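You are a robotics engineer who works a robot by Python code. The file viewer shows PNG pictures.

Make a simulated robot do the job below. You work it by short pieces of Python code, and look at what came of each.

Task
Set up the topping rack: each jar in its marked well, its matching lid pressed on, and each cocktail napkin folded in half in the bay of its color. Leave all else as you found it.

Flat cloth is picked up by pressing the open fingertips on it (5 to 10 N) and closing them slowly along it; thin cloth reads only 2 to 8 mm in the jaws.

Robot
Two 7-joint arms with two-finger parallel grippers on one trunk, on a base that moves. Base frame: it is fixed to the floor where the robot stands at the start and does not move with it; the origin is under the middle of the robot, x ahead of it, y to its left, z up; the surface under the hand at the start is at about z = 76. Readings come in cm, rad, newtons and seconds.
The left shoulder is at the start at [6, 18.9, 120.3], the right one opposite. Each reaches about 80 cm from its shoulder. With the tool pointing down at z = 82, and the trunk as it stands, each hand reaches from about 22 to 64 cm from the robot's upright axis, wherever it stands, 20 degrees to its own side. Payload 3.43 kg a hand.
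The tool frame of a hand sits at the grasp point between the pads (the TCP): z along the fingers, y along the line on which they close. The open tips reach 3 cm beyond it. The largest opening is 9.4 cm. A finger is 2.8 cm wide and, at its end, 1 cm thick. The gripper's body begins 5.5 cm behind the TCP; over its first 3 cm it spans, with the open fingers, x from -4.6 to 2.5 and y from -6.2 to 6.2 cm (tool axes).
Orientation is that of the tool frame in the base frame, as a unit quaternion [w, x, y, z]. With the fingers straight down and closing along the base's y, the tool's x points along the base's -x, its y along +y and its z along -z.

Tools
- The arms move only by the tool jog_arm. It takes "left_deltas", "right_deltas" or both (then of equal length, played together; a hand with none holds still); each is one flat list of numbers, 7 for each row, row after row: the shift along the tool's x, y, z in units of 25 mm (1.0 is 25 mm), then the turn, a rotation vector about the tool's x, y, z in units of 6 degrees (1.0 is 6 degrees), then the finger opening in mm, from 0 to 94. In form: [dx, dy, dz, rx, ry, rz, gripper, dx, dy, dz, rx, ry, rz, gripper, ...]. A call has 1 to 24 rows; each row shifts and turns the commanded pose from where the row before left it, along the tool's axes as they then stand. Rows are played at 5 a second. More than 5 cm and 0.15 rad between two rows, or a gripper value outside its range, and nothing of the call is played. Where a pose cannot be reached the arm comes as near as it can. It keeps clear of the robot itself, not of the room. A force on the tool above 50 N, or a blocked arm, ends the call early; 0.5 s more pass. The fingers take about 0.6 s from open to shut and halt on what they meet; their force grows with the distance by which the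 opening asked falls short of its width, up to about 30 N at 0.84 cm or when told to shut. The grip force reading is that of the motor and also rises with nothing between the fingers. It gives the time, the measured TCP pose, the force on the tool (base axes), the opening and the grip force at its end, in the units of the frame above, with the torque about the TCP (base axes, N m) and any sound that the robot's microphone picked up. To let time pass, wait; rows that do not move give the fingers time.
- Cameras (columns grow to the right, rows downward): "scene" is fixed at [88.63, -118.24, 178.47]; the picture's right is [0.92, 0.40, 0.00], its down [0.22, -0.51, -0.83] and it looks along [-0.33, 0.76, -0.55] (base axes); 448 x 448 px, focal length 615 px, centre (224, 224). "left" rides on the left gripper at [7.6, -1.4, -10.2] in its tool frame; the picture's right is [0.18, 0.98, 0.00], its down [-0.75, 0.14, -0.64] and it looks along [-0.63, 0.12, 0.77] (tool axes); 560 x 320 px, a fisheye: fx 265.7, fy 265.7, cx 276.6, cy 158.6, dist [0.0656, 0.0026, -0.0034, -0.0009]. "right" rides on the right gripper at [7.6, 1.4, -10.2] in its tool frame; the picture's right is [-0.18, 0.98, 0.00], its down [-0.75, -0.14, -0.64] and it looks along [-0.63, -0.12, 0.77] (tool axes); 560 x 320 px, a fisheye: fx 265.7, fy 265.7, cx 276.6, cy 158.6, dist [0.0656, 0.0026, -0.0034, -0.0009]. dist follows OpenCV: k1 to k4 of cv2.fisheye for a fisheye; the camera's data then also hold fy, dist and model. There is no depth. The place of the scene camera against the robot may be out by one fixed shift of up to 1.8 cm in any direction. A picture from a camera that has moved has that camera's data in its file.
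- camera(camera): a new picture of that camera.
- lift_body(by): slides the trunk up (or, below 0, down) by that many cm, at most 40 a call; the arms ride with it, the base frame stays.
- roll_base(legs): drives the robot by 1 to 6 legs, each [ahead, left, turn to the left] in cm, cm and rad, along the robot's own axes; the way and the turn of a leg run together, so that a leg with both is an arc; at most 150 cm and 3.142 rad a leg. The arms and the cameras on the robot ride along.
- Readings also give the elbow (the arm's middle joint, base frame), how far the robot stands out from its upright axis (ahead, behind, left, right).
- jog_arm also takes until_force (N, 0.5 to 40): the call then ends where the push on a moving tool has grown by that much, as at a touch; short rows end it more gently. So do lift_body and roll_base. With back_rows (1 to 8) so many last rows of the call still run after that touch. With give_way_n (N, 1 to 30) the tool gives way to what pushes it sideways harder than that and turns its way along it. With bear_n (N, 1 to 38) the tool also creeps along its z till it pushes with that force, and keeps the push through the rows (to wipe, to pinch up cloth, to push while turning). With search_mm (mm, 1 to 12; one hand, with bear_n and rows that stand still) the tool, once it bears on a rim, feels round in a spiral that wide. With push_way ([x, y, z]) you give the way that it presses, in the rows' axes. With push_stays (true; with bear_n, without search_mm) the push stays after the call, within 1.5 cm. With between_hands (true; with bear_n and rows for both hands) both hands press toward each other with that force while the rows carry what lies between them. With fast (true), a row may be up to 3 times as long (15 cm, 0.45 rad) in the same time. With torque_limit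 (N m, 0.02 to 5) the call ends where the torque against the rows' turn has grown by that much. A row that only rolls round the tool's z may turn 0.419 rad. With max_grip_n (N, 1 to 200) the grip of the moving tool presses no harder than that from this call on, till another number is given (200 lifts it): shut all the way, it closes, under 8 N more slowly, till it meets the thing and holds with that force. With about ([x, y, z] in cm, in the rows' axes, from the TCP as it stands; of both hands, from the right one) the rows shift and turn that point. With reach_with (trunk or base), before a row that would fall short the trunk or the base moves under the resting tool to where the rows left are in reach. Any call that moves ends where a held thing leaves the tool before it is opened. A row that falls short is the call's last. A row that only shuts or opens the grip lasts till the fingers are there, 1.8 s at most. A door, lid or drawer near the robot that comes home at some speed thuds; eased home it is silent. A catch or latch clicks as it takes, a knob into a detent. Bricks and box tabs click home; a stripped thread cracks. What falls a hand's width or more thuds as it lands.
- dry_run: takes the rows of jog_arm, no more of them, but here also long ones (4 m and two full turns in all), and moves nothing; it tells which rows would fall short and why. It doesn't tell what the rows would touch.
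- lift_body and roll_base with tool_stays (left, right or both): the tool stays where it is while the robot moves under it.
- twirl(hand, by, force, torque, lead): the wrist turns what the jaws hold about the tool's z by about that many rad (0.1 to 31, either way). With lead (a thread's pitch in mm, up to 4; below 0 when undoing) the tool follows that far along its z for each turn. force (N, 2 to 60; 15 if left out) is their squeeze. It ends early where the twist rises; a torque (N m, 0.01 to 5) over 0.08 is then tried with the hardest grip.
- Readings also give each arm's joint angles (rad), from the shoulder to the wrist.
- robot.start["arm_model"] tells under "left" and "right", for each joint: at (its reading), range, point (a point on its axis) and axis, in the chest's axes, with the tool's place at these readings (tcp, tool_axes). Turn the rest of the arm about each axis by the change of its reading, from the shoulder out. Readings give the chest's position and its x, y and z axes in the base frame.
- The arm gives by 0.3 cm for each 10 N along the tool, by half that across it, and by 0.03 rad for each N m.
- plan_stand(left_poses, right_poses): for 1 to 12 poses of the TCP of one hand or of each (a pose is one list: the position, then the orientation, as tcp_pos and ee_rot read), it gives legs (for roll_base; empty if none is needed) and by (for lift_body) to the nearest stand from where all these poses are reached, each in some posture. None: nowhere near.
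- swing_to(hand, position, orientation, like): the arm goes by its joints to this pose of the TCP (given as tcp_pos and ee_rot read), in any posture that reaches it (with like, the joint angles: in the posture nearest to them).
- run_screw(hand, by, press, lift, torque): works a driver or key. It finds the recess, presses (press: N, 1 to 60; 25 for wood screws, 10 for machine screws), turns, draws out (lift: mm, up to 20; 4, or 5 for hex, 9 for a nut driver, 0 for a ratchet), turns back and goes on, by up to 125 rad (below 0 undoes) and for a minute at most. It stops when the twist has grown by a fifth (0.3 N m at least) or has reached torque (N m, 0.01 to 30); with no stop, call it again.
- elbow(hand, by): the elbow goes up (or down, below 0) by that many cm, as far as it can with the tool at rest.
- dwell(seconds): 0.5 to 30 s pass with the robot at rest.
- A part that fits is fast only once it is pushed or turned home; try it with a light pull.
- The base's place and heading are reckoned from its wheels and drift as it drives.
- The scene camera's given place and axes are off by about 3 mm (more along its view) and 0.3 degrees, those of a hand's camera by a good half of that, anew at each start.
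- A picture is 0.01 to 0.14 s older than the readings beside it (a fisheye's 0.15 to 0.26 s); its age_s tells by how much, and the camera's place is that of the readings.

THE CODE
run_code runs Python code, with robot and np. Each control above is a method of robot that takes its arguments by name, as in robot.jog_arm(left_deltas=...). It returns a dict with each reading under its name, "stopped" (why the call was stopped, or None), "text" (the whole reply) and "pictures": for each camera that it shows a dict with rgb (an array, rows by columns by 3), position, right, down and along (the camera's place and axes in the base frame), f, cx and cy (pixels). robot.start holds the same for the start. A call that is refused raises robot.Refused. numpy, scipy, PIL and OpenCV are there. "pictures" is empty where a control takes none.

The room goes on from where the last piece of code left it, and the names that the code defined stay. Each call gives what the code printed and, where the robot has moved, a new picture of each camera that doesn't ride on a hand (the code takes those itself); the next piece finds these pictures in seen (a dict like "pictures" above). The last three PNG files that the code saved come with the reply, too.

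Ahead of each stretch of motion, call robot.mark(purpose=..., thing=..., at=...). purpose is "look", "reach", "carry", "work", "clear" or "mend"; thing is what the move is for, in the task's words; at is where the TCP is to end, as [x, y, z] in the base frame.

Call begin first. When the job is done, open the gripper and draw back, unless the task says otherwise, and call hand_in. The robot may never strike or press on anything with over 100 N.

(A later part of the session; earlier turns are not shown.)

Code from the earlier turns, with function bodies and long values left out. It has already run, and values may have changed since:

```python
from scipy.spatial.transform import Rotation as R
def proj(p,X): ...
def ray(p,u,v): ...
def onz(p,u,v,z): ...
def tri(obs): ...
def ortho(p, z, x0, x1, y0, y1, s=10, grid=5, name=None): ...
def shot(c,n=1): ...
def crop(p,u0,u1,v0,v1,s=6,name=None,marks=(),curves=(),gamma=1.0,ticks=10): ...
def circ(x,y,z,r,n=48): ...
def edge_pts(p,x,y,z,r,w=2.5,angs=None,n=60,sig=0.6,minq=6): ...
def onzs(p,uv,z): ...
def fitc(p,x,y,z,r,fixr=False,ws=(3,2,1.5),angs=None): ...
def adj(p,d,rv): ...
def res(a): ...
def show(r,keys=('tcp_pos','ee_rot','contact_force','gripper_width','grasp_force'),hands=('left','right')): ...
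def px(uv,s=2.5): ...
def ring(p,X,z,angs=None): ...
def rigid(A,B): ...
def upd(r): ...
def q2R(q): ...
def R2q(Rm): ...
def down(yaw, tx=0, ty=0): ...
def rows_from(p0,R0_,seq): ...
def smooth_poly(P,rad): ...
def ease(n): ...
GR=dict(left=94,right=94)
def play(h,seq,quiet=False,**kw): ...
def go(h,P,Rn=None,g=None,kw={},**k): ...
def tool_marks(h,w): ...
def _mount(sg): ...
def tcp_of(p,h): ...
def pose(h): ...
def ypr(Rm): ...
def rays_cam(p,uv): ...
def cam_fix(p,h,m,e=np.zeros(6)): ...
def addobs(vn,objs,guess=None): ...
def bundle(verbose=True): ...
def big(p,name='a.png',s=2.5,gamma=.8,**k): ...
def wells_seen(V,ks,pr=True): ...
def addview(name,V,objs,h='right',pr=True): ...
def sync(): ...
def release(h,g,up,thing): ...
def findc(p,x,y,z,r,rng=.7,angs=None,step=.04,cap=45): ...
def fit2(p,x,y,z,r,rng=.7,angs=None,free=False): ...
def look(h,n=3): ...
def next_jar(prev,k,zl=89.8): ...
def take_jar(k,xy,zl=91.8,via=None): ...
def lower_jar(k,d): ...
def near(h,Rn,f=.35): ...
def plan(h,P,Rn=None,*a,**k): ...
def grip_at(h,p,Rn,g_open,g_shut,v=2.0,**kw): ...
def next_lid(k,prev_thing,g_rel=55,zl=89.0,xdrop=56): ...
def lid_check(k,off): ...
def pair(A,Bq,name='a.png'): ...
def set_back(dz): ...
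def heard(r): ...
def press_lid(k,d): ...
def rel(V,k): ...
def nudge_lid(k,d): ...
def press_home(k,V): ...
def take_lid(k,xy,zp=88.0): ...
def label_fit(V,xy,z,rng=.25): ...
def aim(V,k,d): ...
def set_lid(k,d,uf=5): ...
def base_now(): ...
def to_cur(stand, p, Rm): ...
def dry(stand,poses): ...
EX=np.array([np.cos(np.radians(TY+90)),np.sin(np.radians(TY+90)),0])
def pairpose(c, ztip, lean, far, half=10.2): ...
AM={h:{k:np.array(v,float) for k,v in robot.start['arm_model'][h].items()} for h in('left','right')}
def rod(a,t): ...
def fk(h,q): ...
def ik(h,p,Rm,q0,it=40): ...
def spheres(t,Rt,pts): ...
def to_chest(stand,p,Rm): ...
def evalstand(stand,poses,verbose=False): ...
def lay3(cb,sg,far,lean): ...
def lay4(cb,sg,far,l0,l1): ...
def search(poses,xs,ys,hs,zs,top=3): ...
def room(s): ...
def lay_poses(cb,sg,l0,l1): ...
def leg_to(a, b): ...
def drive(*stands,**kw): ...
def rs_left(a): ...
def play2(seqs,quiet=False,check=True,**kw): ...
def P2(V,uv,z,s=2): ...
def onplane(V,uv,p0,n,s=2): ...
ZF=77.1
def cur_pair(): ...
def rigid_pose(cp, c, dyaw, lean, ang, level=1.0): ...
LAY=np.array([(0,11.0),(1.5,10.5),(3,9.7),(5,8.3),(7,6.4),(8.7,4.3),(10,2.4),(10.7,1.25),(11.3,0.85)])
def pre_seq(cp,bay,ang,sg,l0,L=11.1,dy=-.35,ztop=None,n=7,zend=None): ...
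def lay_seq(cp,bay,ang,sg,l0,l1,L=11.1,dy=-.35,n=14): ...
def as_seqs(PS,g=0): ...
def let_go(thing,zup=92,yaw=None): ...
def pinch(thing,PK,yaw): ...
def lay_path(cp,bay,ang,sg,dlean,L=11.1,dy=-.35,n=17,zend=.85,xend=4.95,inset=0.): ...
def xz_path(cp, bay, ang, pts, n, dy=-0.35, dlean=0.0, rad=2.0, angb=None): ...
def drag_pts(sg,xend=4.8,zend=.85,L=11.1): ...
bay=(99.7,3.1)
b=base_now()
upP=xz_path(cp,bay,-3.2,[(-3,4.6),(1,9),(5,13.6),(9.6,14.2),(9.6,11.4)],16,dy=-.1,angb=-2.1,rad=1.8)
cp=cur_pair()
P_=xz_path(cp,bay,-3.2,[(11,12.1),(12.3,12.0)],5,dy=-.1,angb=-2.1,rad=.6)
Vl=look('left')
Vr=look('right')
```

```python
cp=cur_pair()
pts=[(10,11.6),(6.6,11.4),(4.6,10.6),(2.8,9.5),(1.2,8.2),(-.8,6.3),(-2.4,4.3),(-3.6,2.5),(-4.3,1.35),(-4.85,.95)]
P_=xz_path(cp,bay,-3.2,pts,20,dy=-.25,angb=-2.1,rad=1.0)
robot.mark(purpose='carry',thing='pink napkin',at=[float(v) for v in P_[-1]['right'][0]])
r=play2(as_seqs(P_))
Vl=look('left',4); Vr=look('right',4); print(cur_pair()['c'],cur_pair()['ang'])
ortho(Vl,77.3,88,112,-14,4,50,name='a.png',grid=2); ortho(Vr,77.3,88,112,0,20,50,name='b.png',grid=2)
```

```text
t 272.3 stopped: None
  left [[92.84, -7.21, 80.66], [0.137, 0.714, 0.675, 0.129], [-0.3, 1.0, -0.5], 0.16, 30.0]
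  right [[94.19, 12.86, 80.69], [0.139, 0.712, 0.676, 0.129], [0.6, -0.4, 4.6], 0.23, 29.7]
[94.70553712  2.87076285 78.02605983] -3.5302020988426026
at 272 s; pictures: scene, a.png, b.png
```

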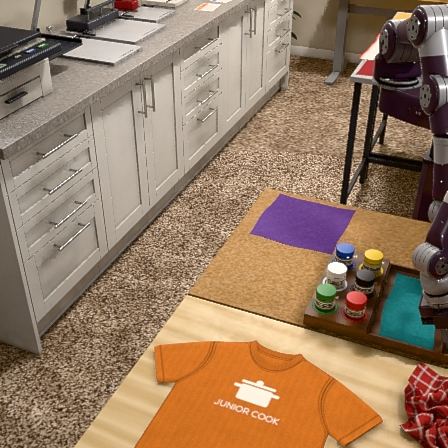

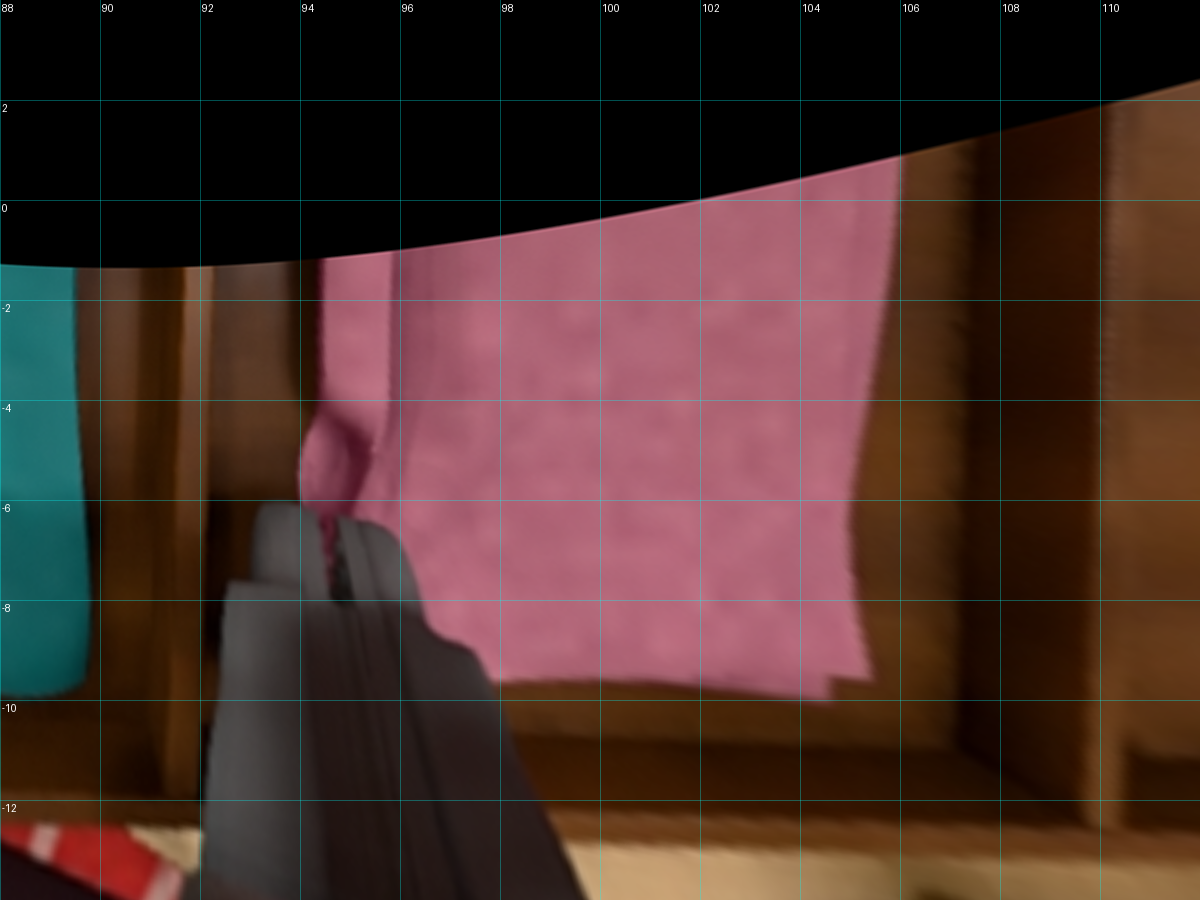

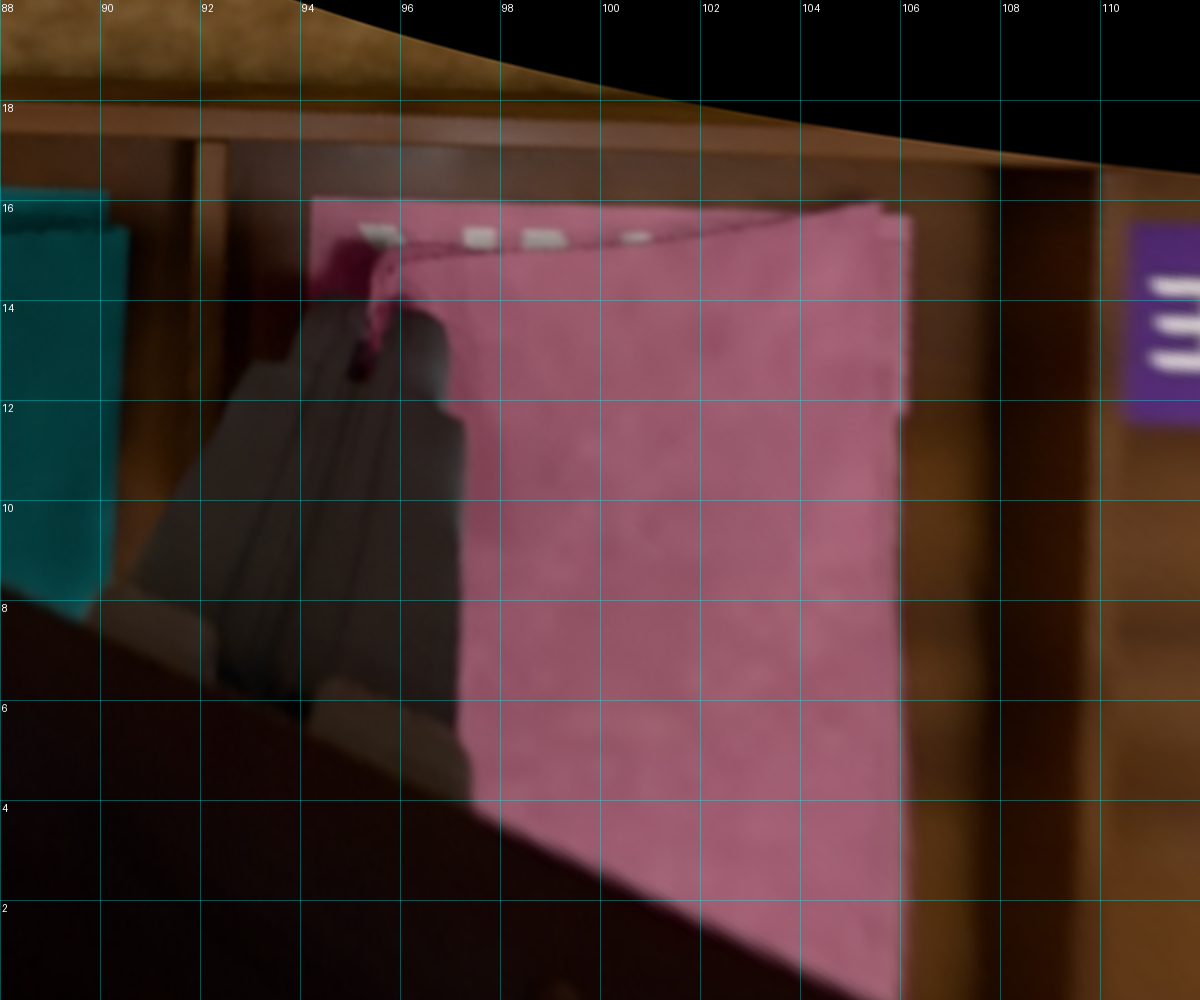

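```python
def let_go(thing,zup=92,yaw=None):
    seqs={}
    for h in AM:
        p,Rm=pose(h); ax=Rm.apply([0,0,-1]); s=[(p+.15*ax,Rm,5),(p+.35*ax,Rm,10),(p+.7*ax,Rm,14),(p+1.3*ax,Rm,16),(p+2.2*ax,Rm,18),(p+3.5*ax,Rm,22)]
        Rn=down(ypr(Rm)[0] if yaw is None else yaw); rv=(Rm.inv()*Rn).as_rotvec(); a=s[-1][0]; e=np.array([a[0],a[1],zup])
        for f in(.2,.42,.63,.81,.93,1): s.append((a+(e-a)*f,Rm*R.from_rotvec(rv*f),22+22*f))
        seqs[h]=s
    robot.mark(purpose='clear',thing=thing,at=[float(v) for v in seqs['right'][-1][0]])
    return play2(seqs)
r=let_go('pink napkin',yaw=-93)
Vl=look('left',4); Vr=look('right',4)
ortho(Vr,77.3,75,112,-15,22,28,name='a.png',grid=0); ortho(Vl,77.3,75,112,-15,10,28,name='b.png',grid=0)
```

```text
t 275.6 stopped: None
  left [[91.93, -6.91, 91.99], [-0.001, 0.724, 0.69, -0.001], [0.0, 0.0, 0.4], 4.43, 0.0]
  right [[92.97, 13.13, 92.01], [-0.002, 0.725, 0.689, 0.002], [-0.8, -0.4, 0.3], 4.69, 0.1]
at 276 s; pictures: scene, a.png, b.png
```

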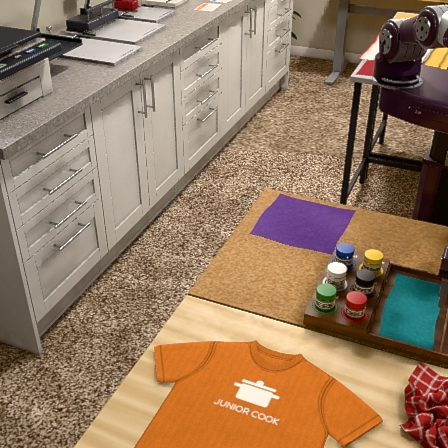

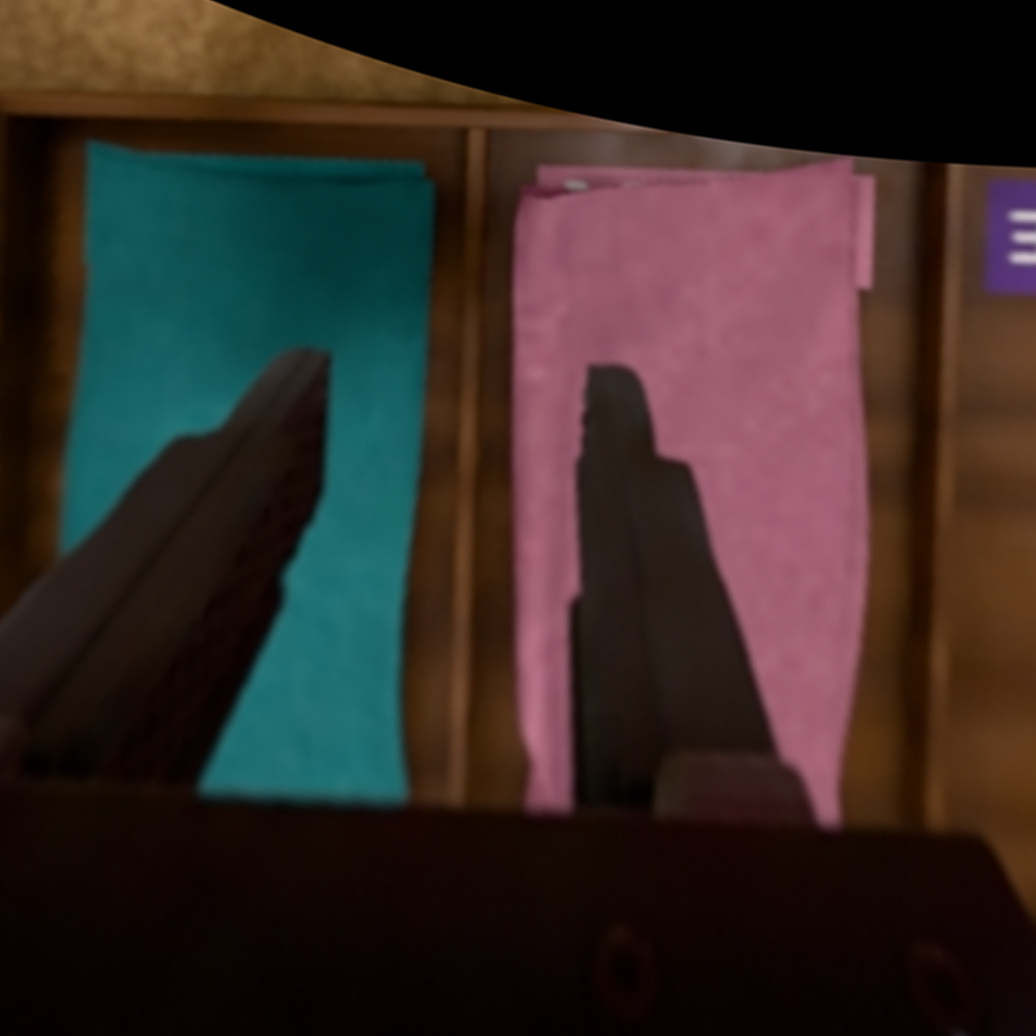

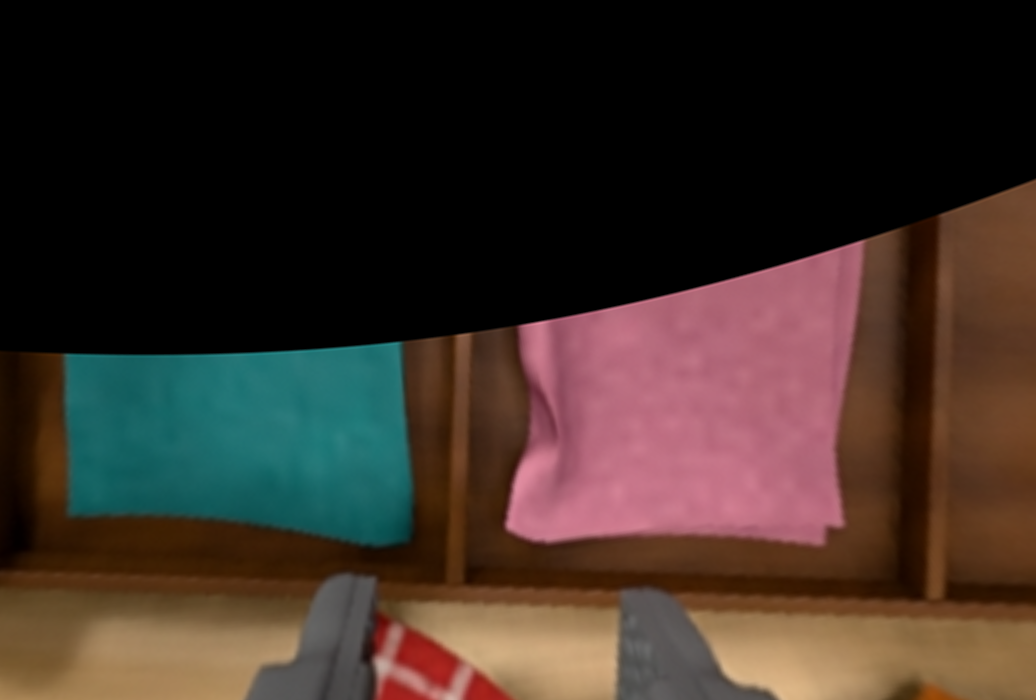

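```python
for s in[(72,64,-106,0),(71,65,-105,0),(70,66,-104,0),(72,63,-108,0),(69,69,-108,0),(66,72,-110,0)]:
    P_=[pairpose((48.6,33.6),z,0,'left') for z in(88,82,76,84,93)]; s9=(*s[:3],9)
    print(s,[float(v) for v in evalstand(s9,P_)],dry(s,P_).replace('\n',' | ')[:160])
for s in[(89,45,-94,0),(90,44,-94,0),(91,43,-94,0),(90,43,-97,0),(88,43,-90,0),(90,43,-92,0)]:
    cb=np.array([115.9,2.5,0]); P_=[pairpose(cb+dx*EX,z,-l,'left') for dx,z,l in[(0,93,12),(10.5,92,24),(10.5,88.7,24),(6.6,88.5,24),(1.2,85.3,24),(-4.85,78,22),(-6,88,10)]]; s9=(*s[:3],9)
    print(s,[float(v) for v in evalstand(s9,P_)],dry(s,P_).replace('\n',' | ')[:200])
```

```text
(72, 64, -106, 0) [0.0, 0.24, 4.3, 58.3] left hand would fall short: row 1 (row 1: the arm would meet the other arm; short by 15.8 cm and 0.035 rad; no clear posture reaches the last pose from here; it
(71, 65, -105, 0) [0.0, 0.23, 4.0, 58.4] left hand would fall short: row 1 (row 1: the arm would meet the other arm; short by 16.3 cm and 0.035 rad; no clear posture reaches the last pose from here; it
(70, 66, -104, 0) [0.0, 0.21, 3.8, 58.6] left hand would fall short: row 1 (row 1: the arm would meet the other arm; short by 14.8 cm and 0.017 rad; no clear posture reaches the last pose from here; it
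(72, 63, -108, 0) [0.0, 0.33, 4.2, 57.2] left hand would fall short: row 1 (row 1: the arm would meet the other arm; short by 14.9 cm and 0.052 rad; no clear posture reaches the last pose from here; it
(69, 69, -108, 0) [0.0, 0.22, 4.2, 58.5] every row is in reach
(66, 72, -110, 0) [0.0, 0.28, 4.0, 57.9] every row is in reach
(89, 45, -94, 0) [0.0, 0.35, 2.0, 58.3] left hand would fall short: row 7 (row 7: the arm would meet the other arm; short by 4.7 cm and 0.105 rad; another posture of the arm reaches the last pose; with reach_with the robot looks for a place
(90, 44, -94, 0) [0.0, 0.37, 1.8, 57.0] left hand would fall short: row 7 (row 7: the arm would meet the other arm; short by 4.7 cm and 0.105 rad; another posture of the arm reaches the last pose; with reach_with the robot looks for a place
(91, 43, -94, 0) [0.0, 0.39, 1.5, 55.7] left hand would fall short: row 7 (row 7: the arm would meet the other arm; short by 4.7 cm and 0.105 rad; another posture of the arm reaches the last pose; with reach_with the robot looks for a place
(90, 43, -97, 0) [0.0, 0.43, 1.6, 57.2] right hand would fall short: row 7 (row 7: the arm would meet the other arm; short by 2.8 cm and 0.052 rad; the last pose is in reach with the trunk moved by 5.0 cm; with reach_with the robot looks fo
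(88, 43, -90, 0) [0.0, 0.38, 1.3, 57.3] left hand would fall short: row 7 (row 7: the arm would meet the other arm; short by 5.9 cm and 0.122 rad; another posture of the arm reaches the last pose; with reach_with the robot looks for a place
(90, 43, -92, 0) [0.0, 0.38, 1.4, 56.1] left hand would fall short: row 7 (row 7: the arm would meet the other arm; short by 4.7 cm and 0.105 rad; another posture of the arm reaches the last pose; with reach_with the robot looks for a place
at 276 s; pictures: scene
```

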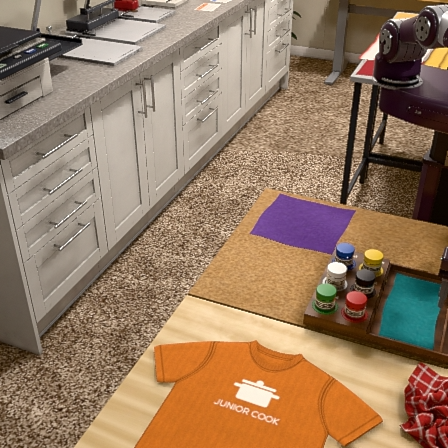

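```python
robot.mark(purpose='reach',thing='purple napkin',at=[49.5,43.5,79])
r=drive((63.5,72.5,-110))
Vl=look('left'); Vr=look('right'); print(Vl['tcp'].round(2),Vr['tcp'].round(2))
ortho(Vr,76.1,28,78,15,55,22,name='b.png'); ortho(Vl,76.1,28,78,0,40,22,name='c.png')
```

```text
t 278.5 stopped: None
  left [[60.08, 18.48, 91.98], [-0.001, 0.769, 0.639, 0.0], [-0.8, 0.4, -0.6], 4.43, 0.2]
  right [[63.76, 38.19, 92.03], [-0.002, 0.769, 0.639, 0.003], [-0.2, -1.1, 0.7], 4.38, 0.1]
base [63.17 72.29] -109.7 []
[60.18 18.47 92.01] [63.92 38.41 92.15]
at 279 s; pictures: scene, b.png, c.png
```

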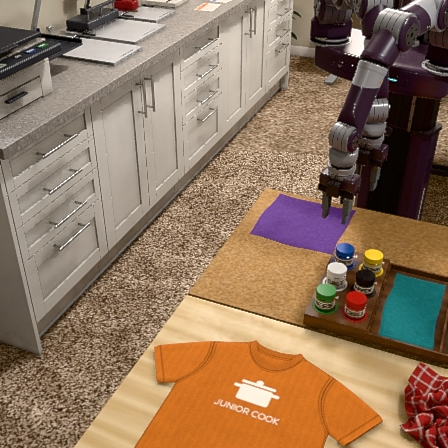

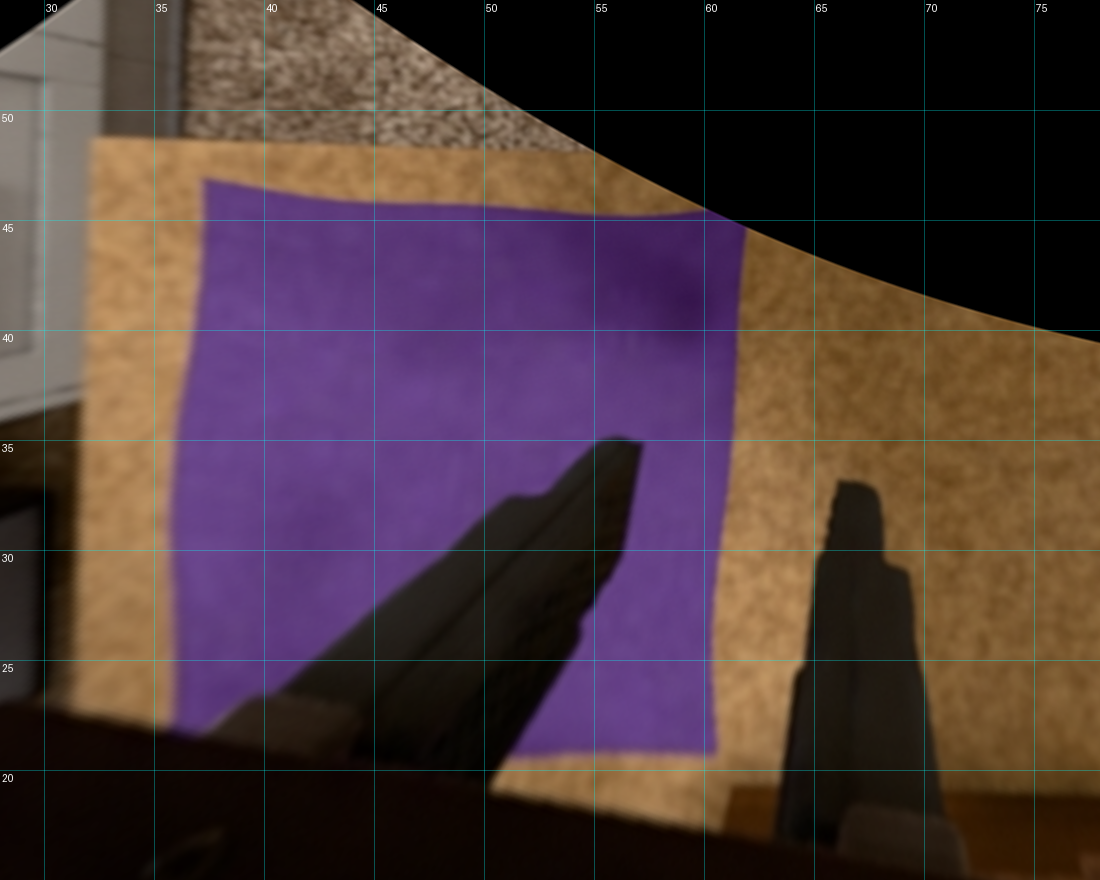

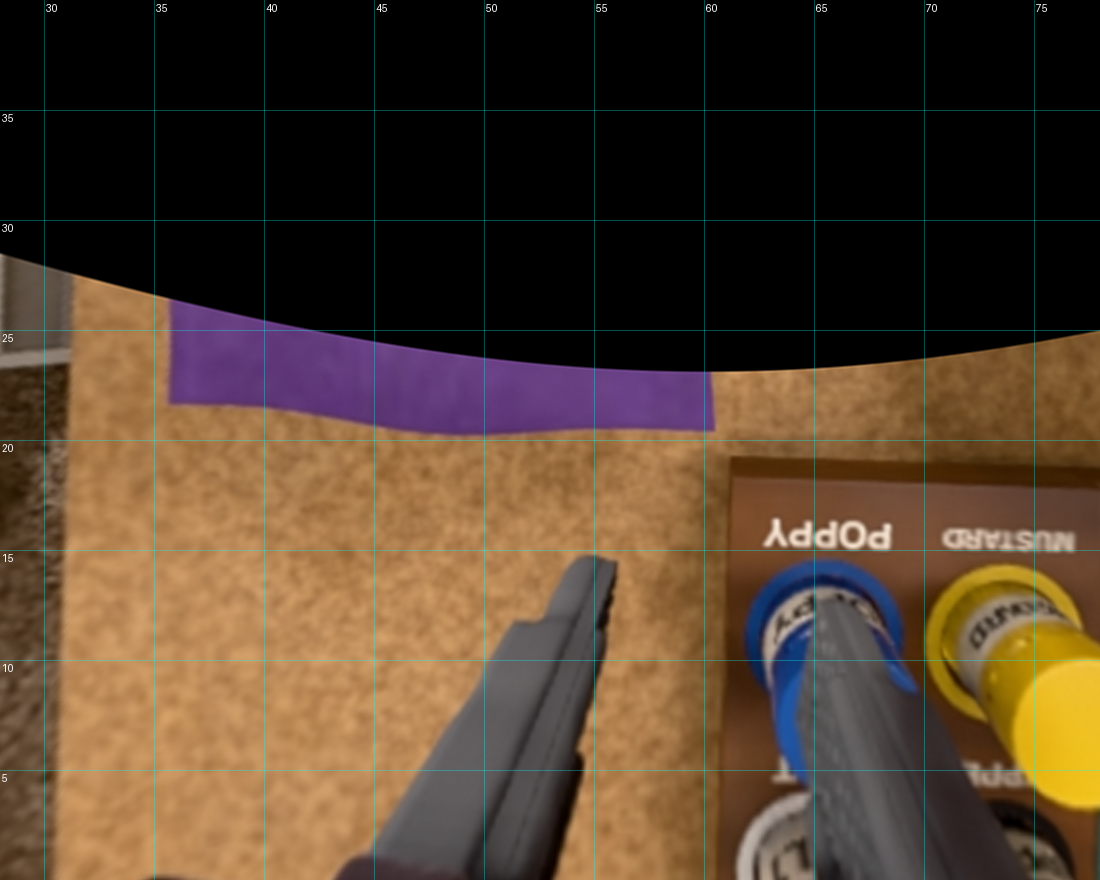

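```python
def pinch(thing,PK,yaw,f=7):
    RP=down(yaw); robot.mark(purpose='reach',thing=thing,at=[*map(float,PK['right']),79.2])
    play2({h:plan(h,[[*PK[h],85],[*PK[h],79.65]],RP,44,n=14,rad=3,rspan=(0,.7)) for h in PK})
    robot.mark(purpose='work',thing=thing,at=[*map(float,PK['right']),79.1])
    z=[0,0,0,0,0,0,44]*5
    r=upd(robot.jog_arm(left_deltas=z,right_deltas=z,bear_n=f)); show(r,keys=('tcp_pos','ee_rot','contact_force','wrist_torque','gripper_width'))
    if min(r['left_contact_force'][2],r['right_contact_force'][2])<4.5: raise Exception('light touch')
    z=[]
    for g in list(np.linspace(40,0,11))+[0]: z+=[0,0,0,0,0,0,float(g)]
    r=upd(robot.jog_arm(left_deltas=z,right_deltas=z,bear_n=f)); show(r,keys=('tcp_pos','contact_force','gripper_width','grasp_force')); GR.update(left=0,right=0)
    Vl=look('left'); Vr=look('right'); big(Vl,'a.png',2); big(Vr,'b.png',2); return Vl,Vr
Vl,Vr=pinch('purple napkin',dict(left=np.array([48.1,22.8]),right=np.array([49.47,43.25])),-93.5)
```

```text
t 282.2 stopped: None
  left [[48.02, 22.71, 79.68], [0.0, 0.728, 0.686, 0.002], [0.8, -0.6, -0.3], 4.43, 0.1]
  right [[49.3, 42.93, 79.48], [0.001, 0.728, 0.685, 0.0], [0.7, 0.3, -0.1], 4.38, 0.1]
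t 283.6 stopped: None
  left [[47.99, 22.78, 79.13], [0.001, 0.727, 0.686, 0.0], [2.5, 0.6, 8.3], [-0.05, -0.01, -0.03], 4.39]
  right [[49.4, 42.93, 79.07], [-0.001, 0.727, 0.686, 0.0], [-3.7, 1.0, 10.4], [0.12, 0.03, 0.05], 4.33]
t 286.4 stopped: stopped in row 9 (right hand): the held thing left the tool; the commanded pose is now the measured one
  left [[47.89, 22.7, 79.11], [1.1, -0.8, 1.9], 0.87, 0.1]
  right [[49.36, 42.88, 79.17], [0.5, -0.6, -0.5], 0.73, 0.1]
at 286 s; pictures: scene, a.png, b.png
```

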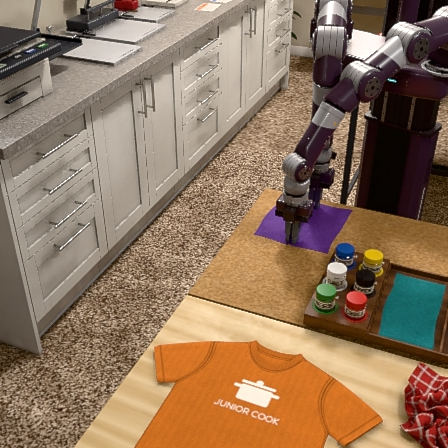

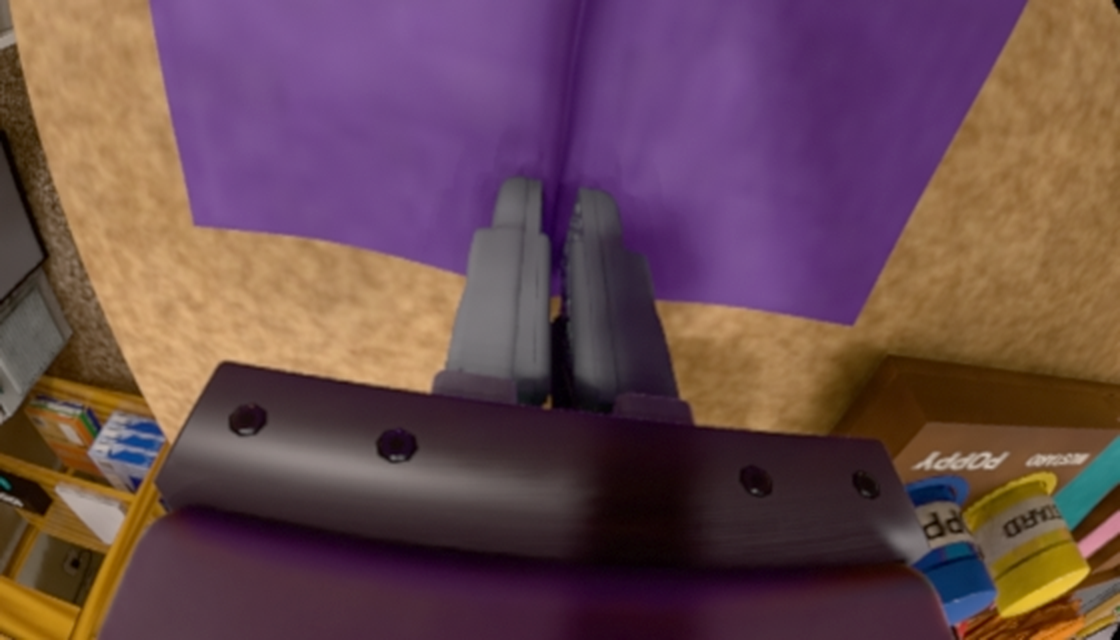

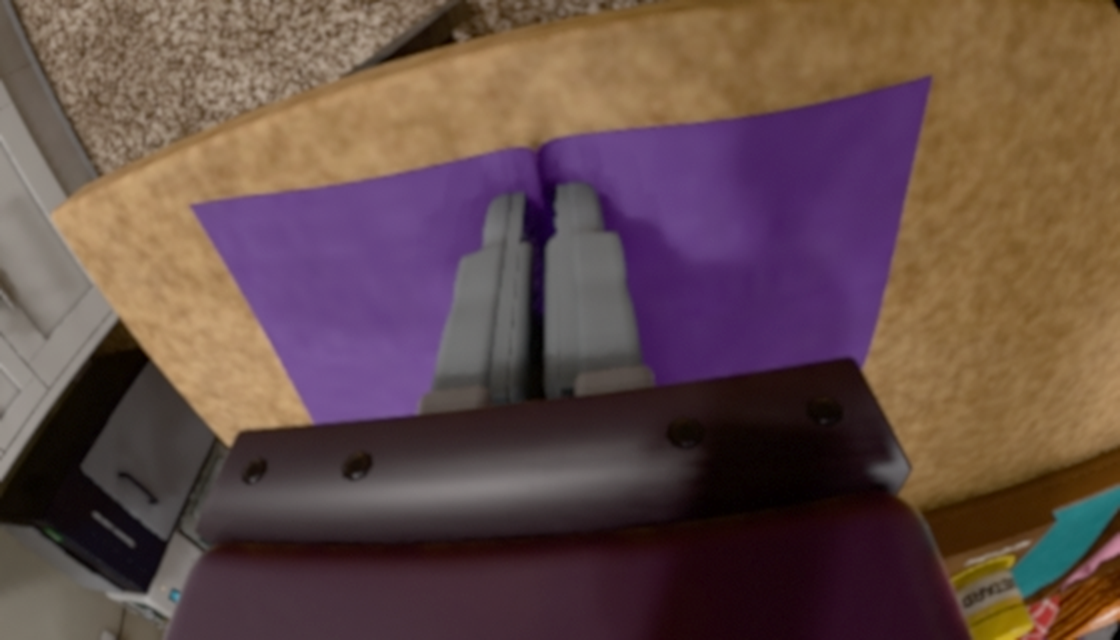

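```python
z=[]
for g in (4,0,0): z+=[0,0,0,0,0,0,float(g)]
r=upd(robot.jog_arm(left_deltas=z,right_deltas=z,bear_n=5)); show(r,keys=('tcp_pos','contact_force','gripper_width','grasp_force'))
Vl=look('left'); Vr=look('right'); big(Vl,'a.png',2); big(Vr,'b.png',2)
```

```text
t 287.6 stopped: None
  left [[47.9, 22.66, 79.09], [0.4, -0.7, 5.4], 0.2, 29.6]
  right [[49.41, 42.93, 79.15], [1.2, -0.3, 5.5], 0.2, 30.1]
at 288 s; pictures: scene, a.png, b.png
```

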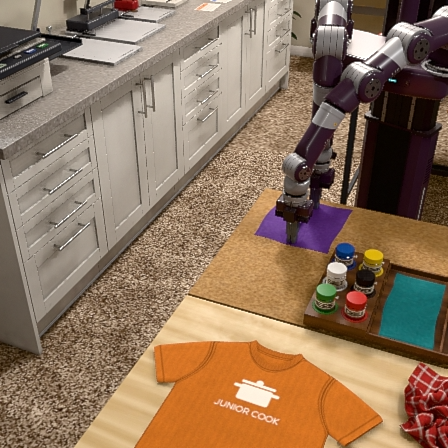

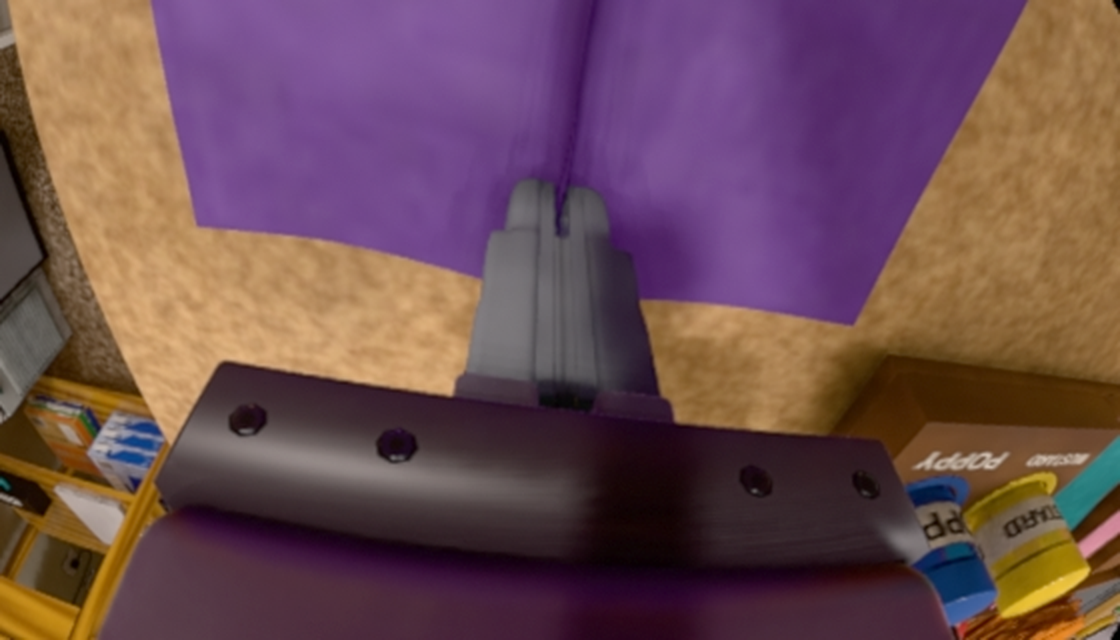

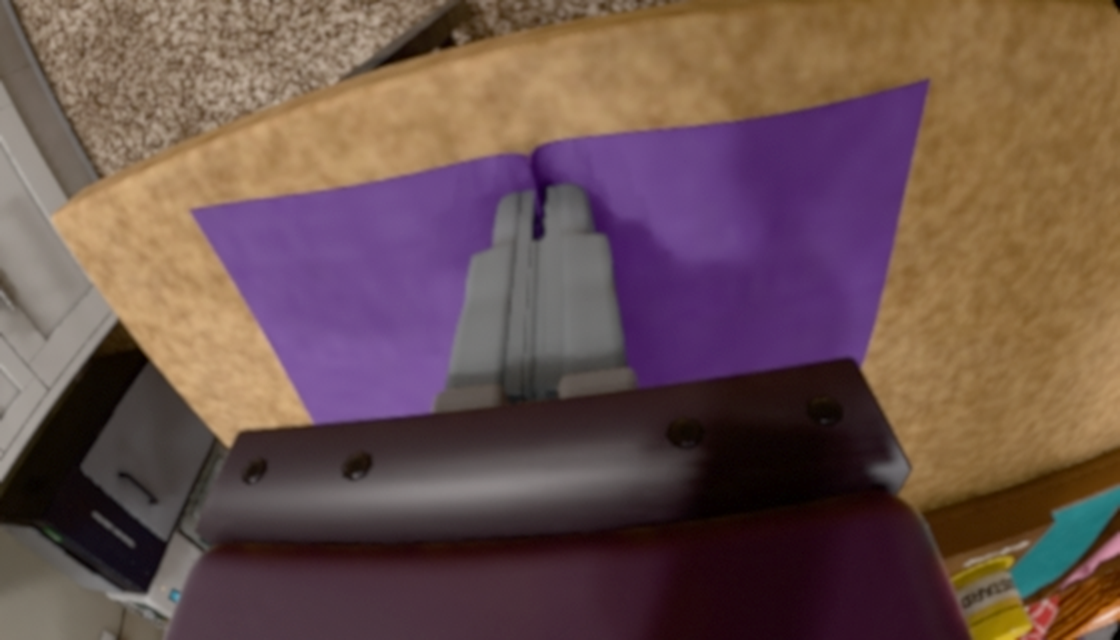

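```python
for V_,cs in((Vl,[(197,226),(854,325)]),(Vr,[(191,210),(930,78)])):
    X=[P2(V_,c,76.1) for c in cs]; print(V_['tcp'].round(2),[x.round(2) for x in X],[round(float((x-V_['tcp'])@V_['Rt'].apply([0,1,0])),2) for x in X])
pr,_=pose('right'); robot.mark(purpose='work',thing='purple napkin',at=[float(pr[0]),float(pr[1]),96])
r=play2({h:plan(h,[[*pose(h)[0][:2],96.2]],None,0,n=12) for h in AM})
Vl=look('left'); Vr=look('right'); big(Vl,'a.png',2); big(Vr,'b.png',2); cp=cur_pair(); print(cp['c'],cp['ang'],base_now())
def moved(cp,stand):
    b=base_now(); Rz=R.from_euler('z',np.radians(stand[2])-b[2]); f=lambda p:Rz.apply(p-[b[0],b[1],0])+[stand[0],stand[1],stand[3]]
    return dict(c=f(cp['c']),ang=cp['ang']+stand[2]-np.degrees(b[2]),t={h:f(cp['t'][h]) for h in AM},R={h:Rz*cp['R'][h] for h in AM})
bay=(115.9,2.5)
for s in[(90,44,-96,0),(89,44,-99,0),(90,43,-93,0),(88,44,-102,0)]:
    c2=moved(cp,s); A=xz_path(c2,bay,-2.8,[(8,15.5),(10.8,15),(10.8,12)],13,dlean=-24,angb=-2.1)
    last=A[-1]; c3=dict(c=np.mean([last[h][0]+last[h][1].apply([0,0,3]) for h in AM],0),ang=-2.8,t={h:last[h][0]+last[h][1].apply([0,0,3]) for h in AM},R={h:last[h][1] for h in AM})
    Bp=xz_path(c3,bay,-2.8,pts,8,angb=-2.1); up={h:(Bp[-1][h][0]-Bp[-1][h][1].apply([0,0,5]),Bp[-1][h][1]) for h in AM}
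    print(s,c2['c'].round(1),round(c2['ang'],1),[float(v) for v in evalstand((*s[:3],9+s[3]),A+Bp)],dry(s,A+Bp+[up]).replace('\n',' | ')[:260])
```

```text
[48.04 22.83 79.04] [array([37.03, 21.85, 76.1 ]), array([59.04, 20.59, 76.1 ])] [-10.94, 11.1]
[49.47 43.01 79.14] [array([38.77, 46.87, 76.1 ]), array([61.01, 45.67, 76.1 ])] [-10.92, 11.36]
t 291.1 stopped: None
  left [[48.11, 22.52, 96.17], [0.001, 0.727, 0.686, 0.0], [0.1, 0.5, -0.4], 0.18, 29.9]
  right [[49.25, 42.69, 96.05], [-0.001, 0.728, 0.685, 0.001], [0.1, 0.0, -0.4], 0.2, 30.0]
[48.76805312 32.88235122 92.96269541] -3.10231473865307 [63.18  72.29  -1.915]
(90, 44, -96, 0) [85.3  2.3 93. ] 10.6 [0.0, 0.36, 2.4, 57.9] every row is in reach
(89, 44, -99, 0) [82.2  2.6 93. ] 7.6 [0.0, 0.24, 2.3, 59.3] right hand would fall short: row 12, 13 (row 12: the arm would meet the robot's body; short by 0.4 cm and 0.0 rad; another posture of the arm reaches the last pose; with reach_with the robot looks for a place from which the rows are in reach)
(90, 43, -93, 0) [87.5  1.1 93. ] 13.6 [0.0, 0.36, 2.4, 56.7] every row is in reach
(88, 44, -102, 0) [79.  3. 93.] 4.6 [2.0, 0.19, 1.8, 59.2] right hand would fall short: row 12, 13, 14, 20 (row 12: the arm is stretched; short by 2.2 cm and 0.017 rad; another posture of the arm reaches the last pose; with reach_with the robot looks for a place from which the rows are in reach)
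at 292 s; pictures: scene, a.png, b.png
```

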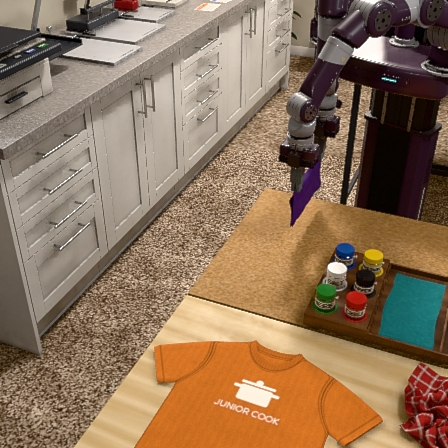

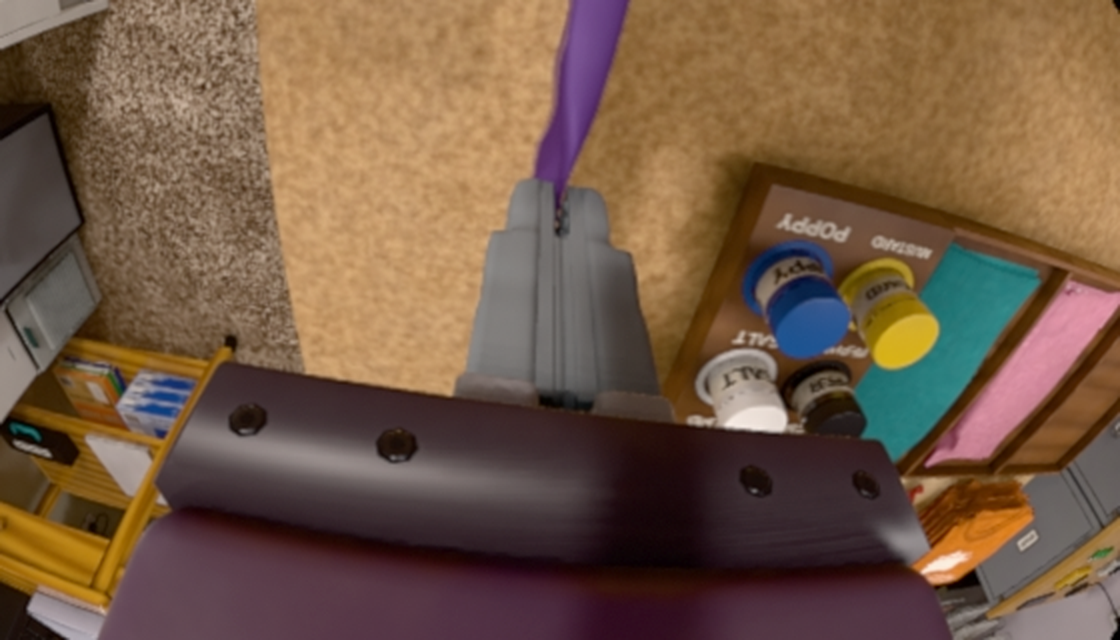

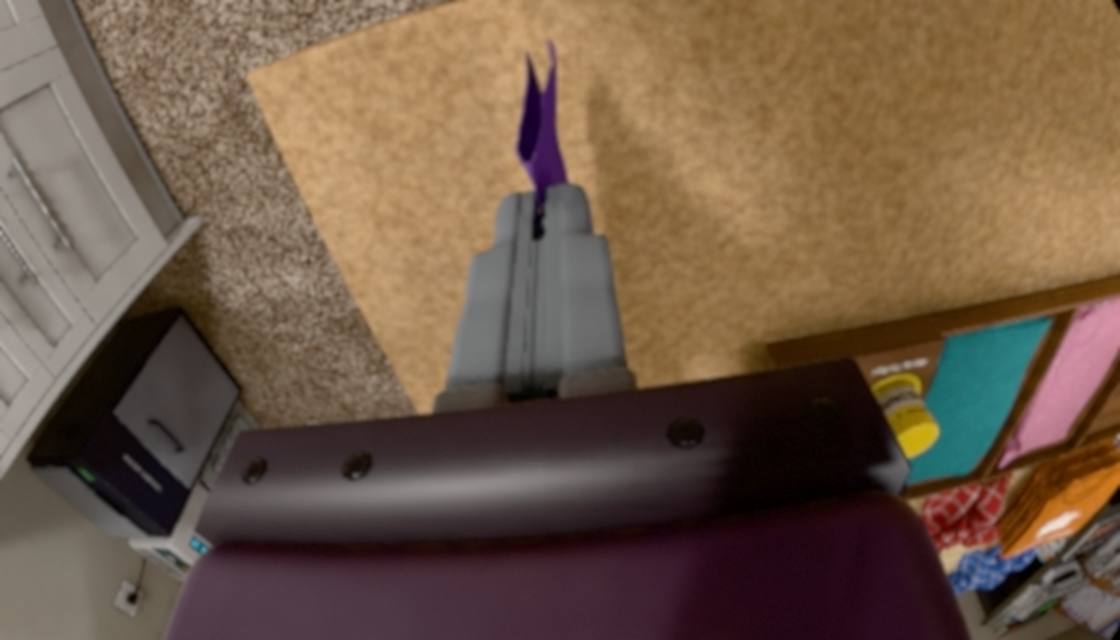

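```python
import inspect
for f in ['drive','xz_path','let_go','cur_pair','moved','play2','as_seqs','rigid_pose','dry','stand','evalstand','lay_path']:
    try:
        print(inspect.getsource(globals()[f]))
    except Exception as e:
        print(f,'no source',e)
print(base_now()); cp=cur_pair(); print(cp)
```

```text
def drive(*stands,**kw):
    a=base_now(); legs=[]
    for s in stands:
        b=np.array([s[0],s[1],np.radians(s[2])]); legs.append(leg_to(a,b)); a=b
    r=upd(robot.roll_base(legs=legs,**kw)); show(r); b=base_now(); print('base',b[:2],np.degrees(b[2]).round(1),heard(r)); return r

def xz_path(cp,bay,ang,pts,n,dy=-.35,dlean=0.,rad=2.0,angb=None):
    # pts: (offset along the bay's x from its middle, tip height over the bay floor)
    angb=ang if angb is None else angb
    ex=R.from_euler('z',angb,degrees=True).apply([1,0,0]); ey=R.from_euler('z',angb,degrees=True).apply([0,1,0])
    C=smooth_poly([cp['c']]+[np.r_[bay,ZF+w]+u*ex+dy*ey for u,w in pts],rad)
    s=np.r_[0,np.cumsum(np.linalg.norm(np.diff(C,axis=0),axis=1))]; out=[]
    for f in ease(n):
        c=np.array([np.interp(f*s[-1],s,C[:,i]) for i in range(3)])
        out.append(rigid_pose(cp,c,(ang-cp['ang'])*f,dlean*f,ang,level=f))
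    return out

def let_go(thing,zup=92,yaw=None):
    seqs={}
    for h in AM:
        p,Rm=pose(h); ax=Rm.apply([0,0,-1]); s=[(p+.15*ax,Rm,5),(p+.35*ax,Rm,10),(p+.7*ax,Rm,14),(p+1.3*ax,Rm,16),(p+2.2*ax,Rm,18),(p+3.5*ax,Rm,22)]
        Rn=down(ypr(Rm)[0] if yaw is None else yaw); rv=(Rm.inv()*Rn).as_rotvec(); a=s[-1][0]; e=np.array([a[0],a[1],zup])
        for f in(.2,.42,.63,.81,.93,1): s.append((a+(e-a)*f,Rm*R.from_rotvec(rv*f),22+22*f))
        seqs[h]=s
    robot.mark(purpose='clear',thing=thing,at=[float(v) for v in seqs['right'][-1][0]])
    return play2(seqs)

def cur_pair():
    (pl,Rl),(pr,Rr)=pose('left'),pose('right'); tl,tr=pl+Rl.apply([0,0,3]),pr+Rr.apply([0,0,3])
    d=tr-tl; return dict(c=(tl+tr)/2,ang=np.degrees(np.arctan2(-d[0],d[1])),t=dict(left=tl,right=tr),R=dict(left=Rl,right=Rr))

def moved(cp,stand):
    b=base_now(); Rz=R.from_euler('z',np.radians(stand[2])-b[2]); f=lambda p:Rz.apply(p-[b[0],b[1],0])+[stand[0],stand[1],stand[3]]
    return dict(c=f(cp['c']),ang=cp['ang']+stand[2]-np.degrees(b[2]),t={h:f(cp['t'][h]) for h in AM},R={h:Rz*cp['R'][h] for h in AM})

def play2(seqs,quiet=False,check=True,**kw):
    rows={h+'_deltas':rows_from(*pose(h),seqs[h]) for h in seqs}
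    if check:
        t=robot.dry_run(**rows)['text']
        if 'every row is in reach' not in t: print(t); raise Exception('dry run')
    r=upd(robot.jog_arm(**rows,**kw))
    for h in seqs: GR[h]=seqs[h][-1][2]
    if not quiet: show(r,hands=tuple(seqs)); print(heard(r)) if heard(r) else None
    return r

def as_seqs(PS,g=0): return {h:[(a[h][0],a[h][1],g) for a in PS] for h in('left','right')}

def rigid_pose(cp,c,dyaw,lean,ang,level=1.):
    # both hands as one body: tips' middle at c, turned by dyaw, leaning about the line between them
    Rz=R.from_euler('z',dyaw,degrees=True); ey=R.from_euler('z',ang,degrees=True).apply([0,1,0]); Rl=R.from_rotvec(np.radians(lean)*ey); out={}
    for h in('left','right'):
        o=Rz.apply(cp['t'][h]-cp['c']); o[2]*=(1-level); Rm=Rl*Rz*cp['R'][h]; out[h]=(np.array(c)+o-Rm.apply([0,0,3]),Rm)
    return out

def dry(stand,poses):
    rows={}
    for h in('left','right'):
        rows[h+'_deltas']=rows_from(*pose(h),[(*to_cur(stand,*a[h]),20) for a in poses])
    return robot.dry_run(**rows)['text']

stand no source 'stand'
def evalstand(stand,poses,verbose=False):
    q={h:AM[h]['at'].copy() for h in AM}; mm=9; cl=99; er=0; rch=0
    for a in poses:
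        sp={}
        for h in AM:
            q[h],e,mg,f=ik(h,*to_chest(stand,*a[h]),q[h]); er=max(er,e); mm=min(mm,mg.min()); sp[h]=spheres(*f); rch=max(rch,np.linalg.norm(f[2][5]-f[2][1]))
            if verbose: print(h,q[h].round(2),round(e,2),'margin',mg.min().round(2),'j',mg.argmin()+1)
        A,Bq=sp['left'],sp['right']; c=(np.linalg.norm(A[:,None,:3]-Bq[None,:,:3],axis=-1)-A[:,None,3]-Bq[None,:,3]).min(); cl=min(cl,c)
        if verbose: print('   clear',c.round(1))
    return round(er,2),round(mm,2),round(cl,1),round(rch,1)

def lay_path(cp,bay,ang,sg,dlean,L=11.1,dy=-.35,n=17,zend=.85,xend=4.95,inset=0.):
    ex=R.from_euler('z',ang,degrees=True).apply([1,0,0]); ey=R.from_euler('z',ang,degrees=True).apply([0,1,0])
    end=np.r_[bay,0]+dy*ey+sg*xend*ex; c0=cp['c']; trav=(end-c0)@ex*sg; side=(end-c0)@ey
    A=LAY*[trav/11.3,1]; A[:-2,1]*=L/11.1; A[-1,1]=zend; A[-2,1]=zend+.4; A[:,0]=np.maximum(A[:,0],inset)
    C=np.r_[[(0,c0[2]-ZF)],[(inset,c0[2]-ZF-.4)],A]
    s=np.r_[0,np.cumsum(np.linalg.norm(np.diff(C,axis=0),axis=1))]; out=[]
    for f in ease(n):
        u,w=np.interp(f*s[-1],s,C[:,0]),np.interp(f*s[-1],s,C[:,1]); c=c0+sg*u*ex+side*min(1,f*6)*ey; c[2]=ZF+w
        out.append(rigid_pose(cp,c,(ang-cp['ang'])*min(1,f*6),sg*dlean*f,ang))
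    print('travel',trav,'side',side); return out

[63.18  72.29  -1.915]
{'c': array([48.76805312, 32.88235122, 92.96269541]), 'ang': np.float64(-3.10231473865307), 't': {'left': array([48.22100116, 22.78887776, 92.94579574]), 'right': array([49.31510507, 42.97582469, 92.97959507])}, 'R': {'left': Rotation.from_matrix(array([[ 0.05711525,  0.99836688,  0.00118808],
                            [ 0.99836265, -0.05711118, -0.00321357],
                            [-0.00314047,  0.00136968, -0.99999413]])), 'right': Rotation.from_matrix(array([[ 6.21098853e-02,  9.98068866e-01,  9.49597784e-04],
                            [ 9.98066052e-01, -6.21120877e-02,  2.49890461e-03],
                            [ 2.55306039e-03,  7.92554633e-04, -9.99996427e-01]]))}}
at 292 s; pictures: none, as the robot has not moved
```

```python
V=shot('scene',3); big(V,'sc.png',2)
for s in [(75,71.6,-104,0),(88,71,-98,0),(89,57,-96,0),(90,43.5,-94,0)]:
    m=moved(cp,s); print(s,m['c'].round(1),round(m['ang'],1),{h:m['t'][h].round(1) for h in AM})
r=robot.dwell(seconds=.5) if False else None
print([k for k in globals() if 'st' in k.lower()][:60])
```

```text
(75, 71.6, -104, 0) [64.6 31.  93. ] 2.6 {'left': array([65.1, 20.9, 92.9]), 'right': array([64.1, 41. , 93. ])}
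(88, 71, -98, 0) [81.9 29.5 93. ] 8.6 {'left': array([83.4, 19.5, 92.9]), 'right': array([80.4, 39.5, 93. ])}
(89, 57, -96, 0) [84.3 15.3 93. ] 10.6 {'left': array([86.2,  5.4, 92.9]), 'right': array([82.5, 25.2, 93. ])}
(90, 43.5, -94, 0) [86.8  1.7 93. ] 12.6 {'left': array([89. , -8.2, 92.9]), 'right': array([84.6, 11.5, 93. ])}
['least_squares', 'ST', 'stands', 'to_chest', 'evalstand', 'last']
at 292 s; pictures: sc.png
```

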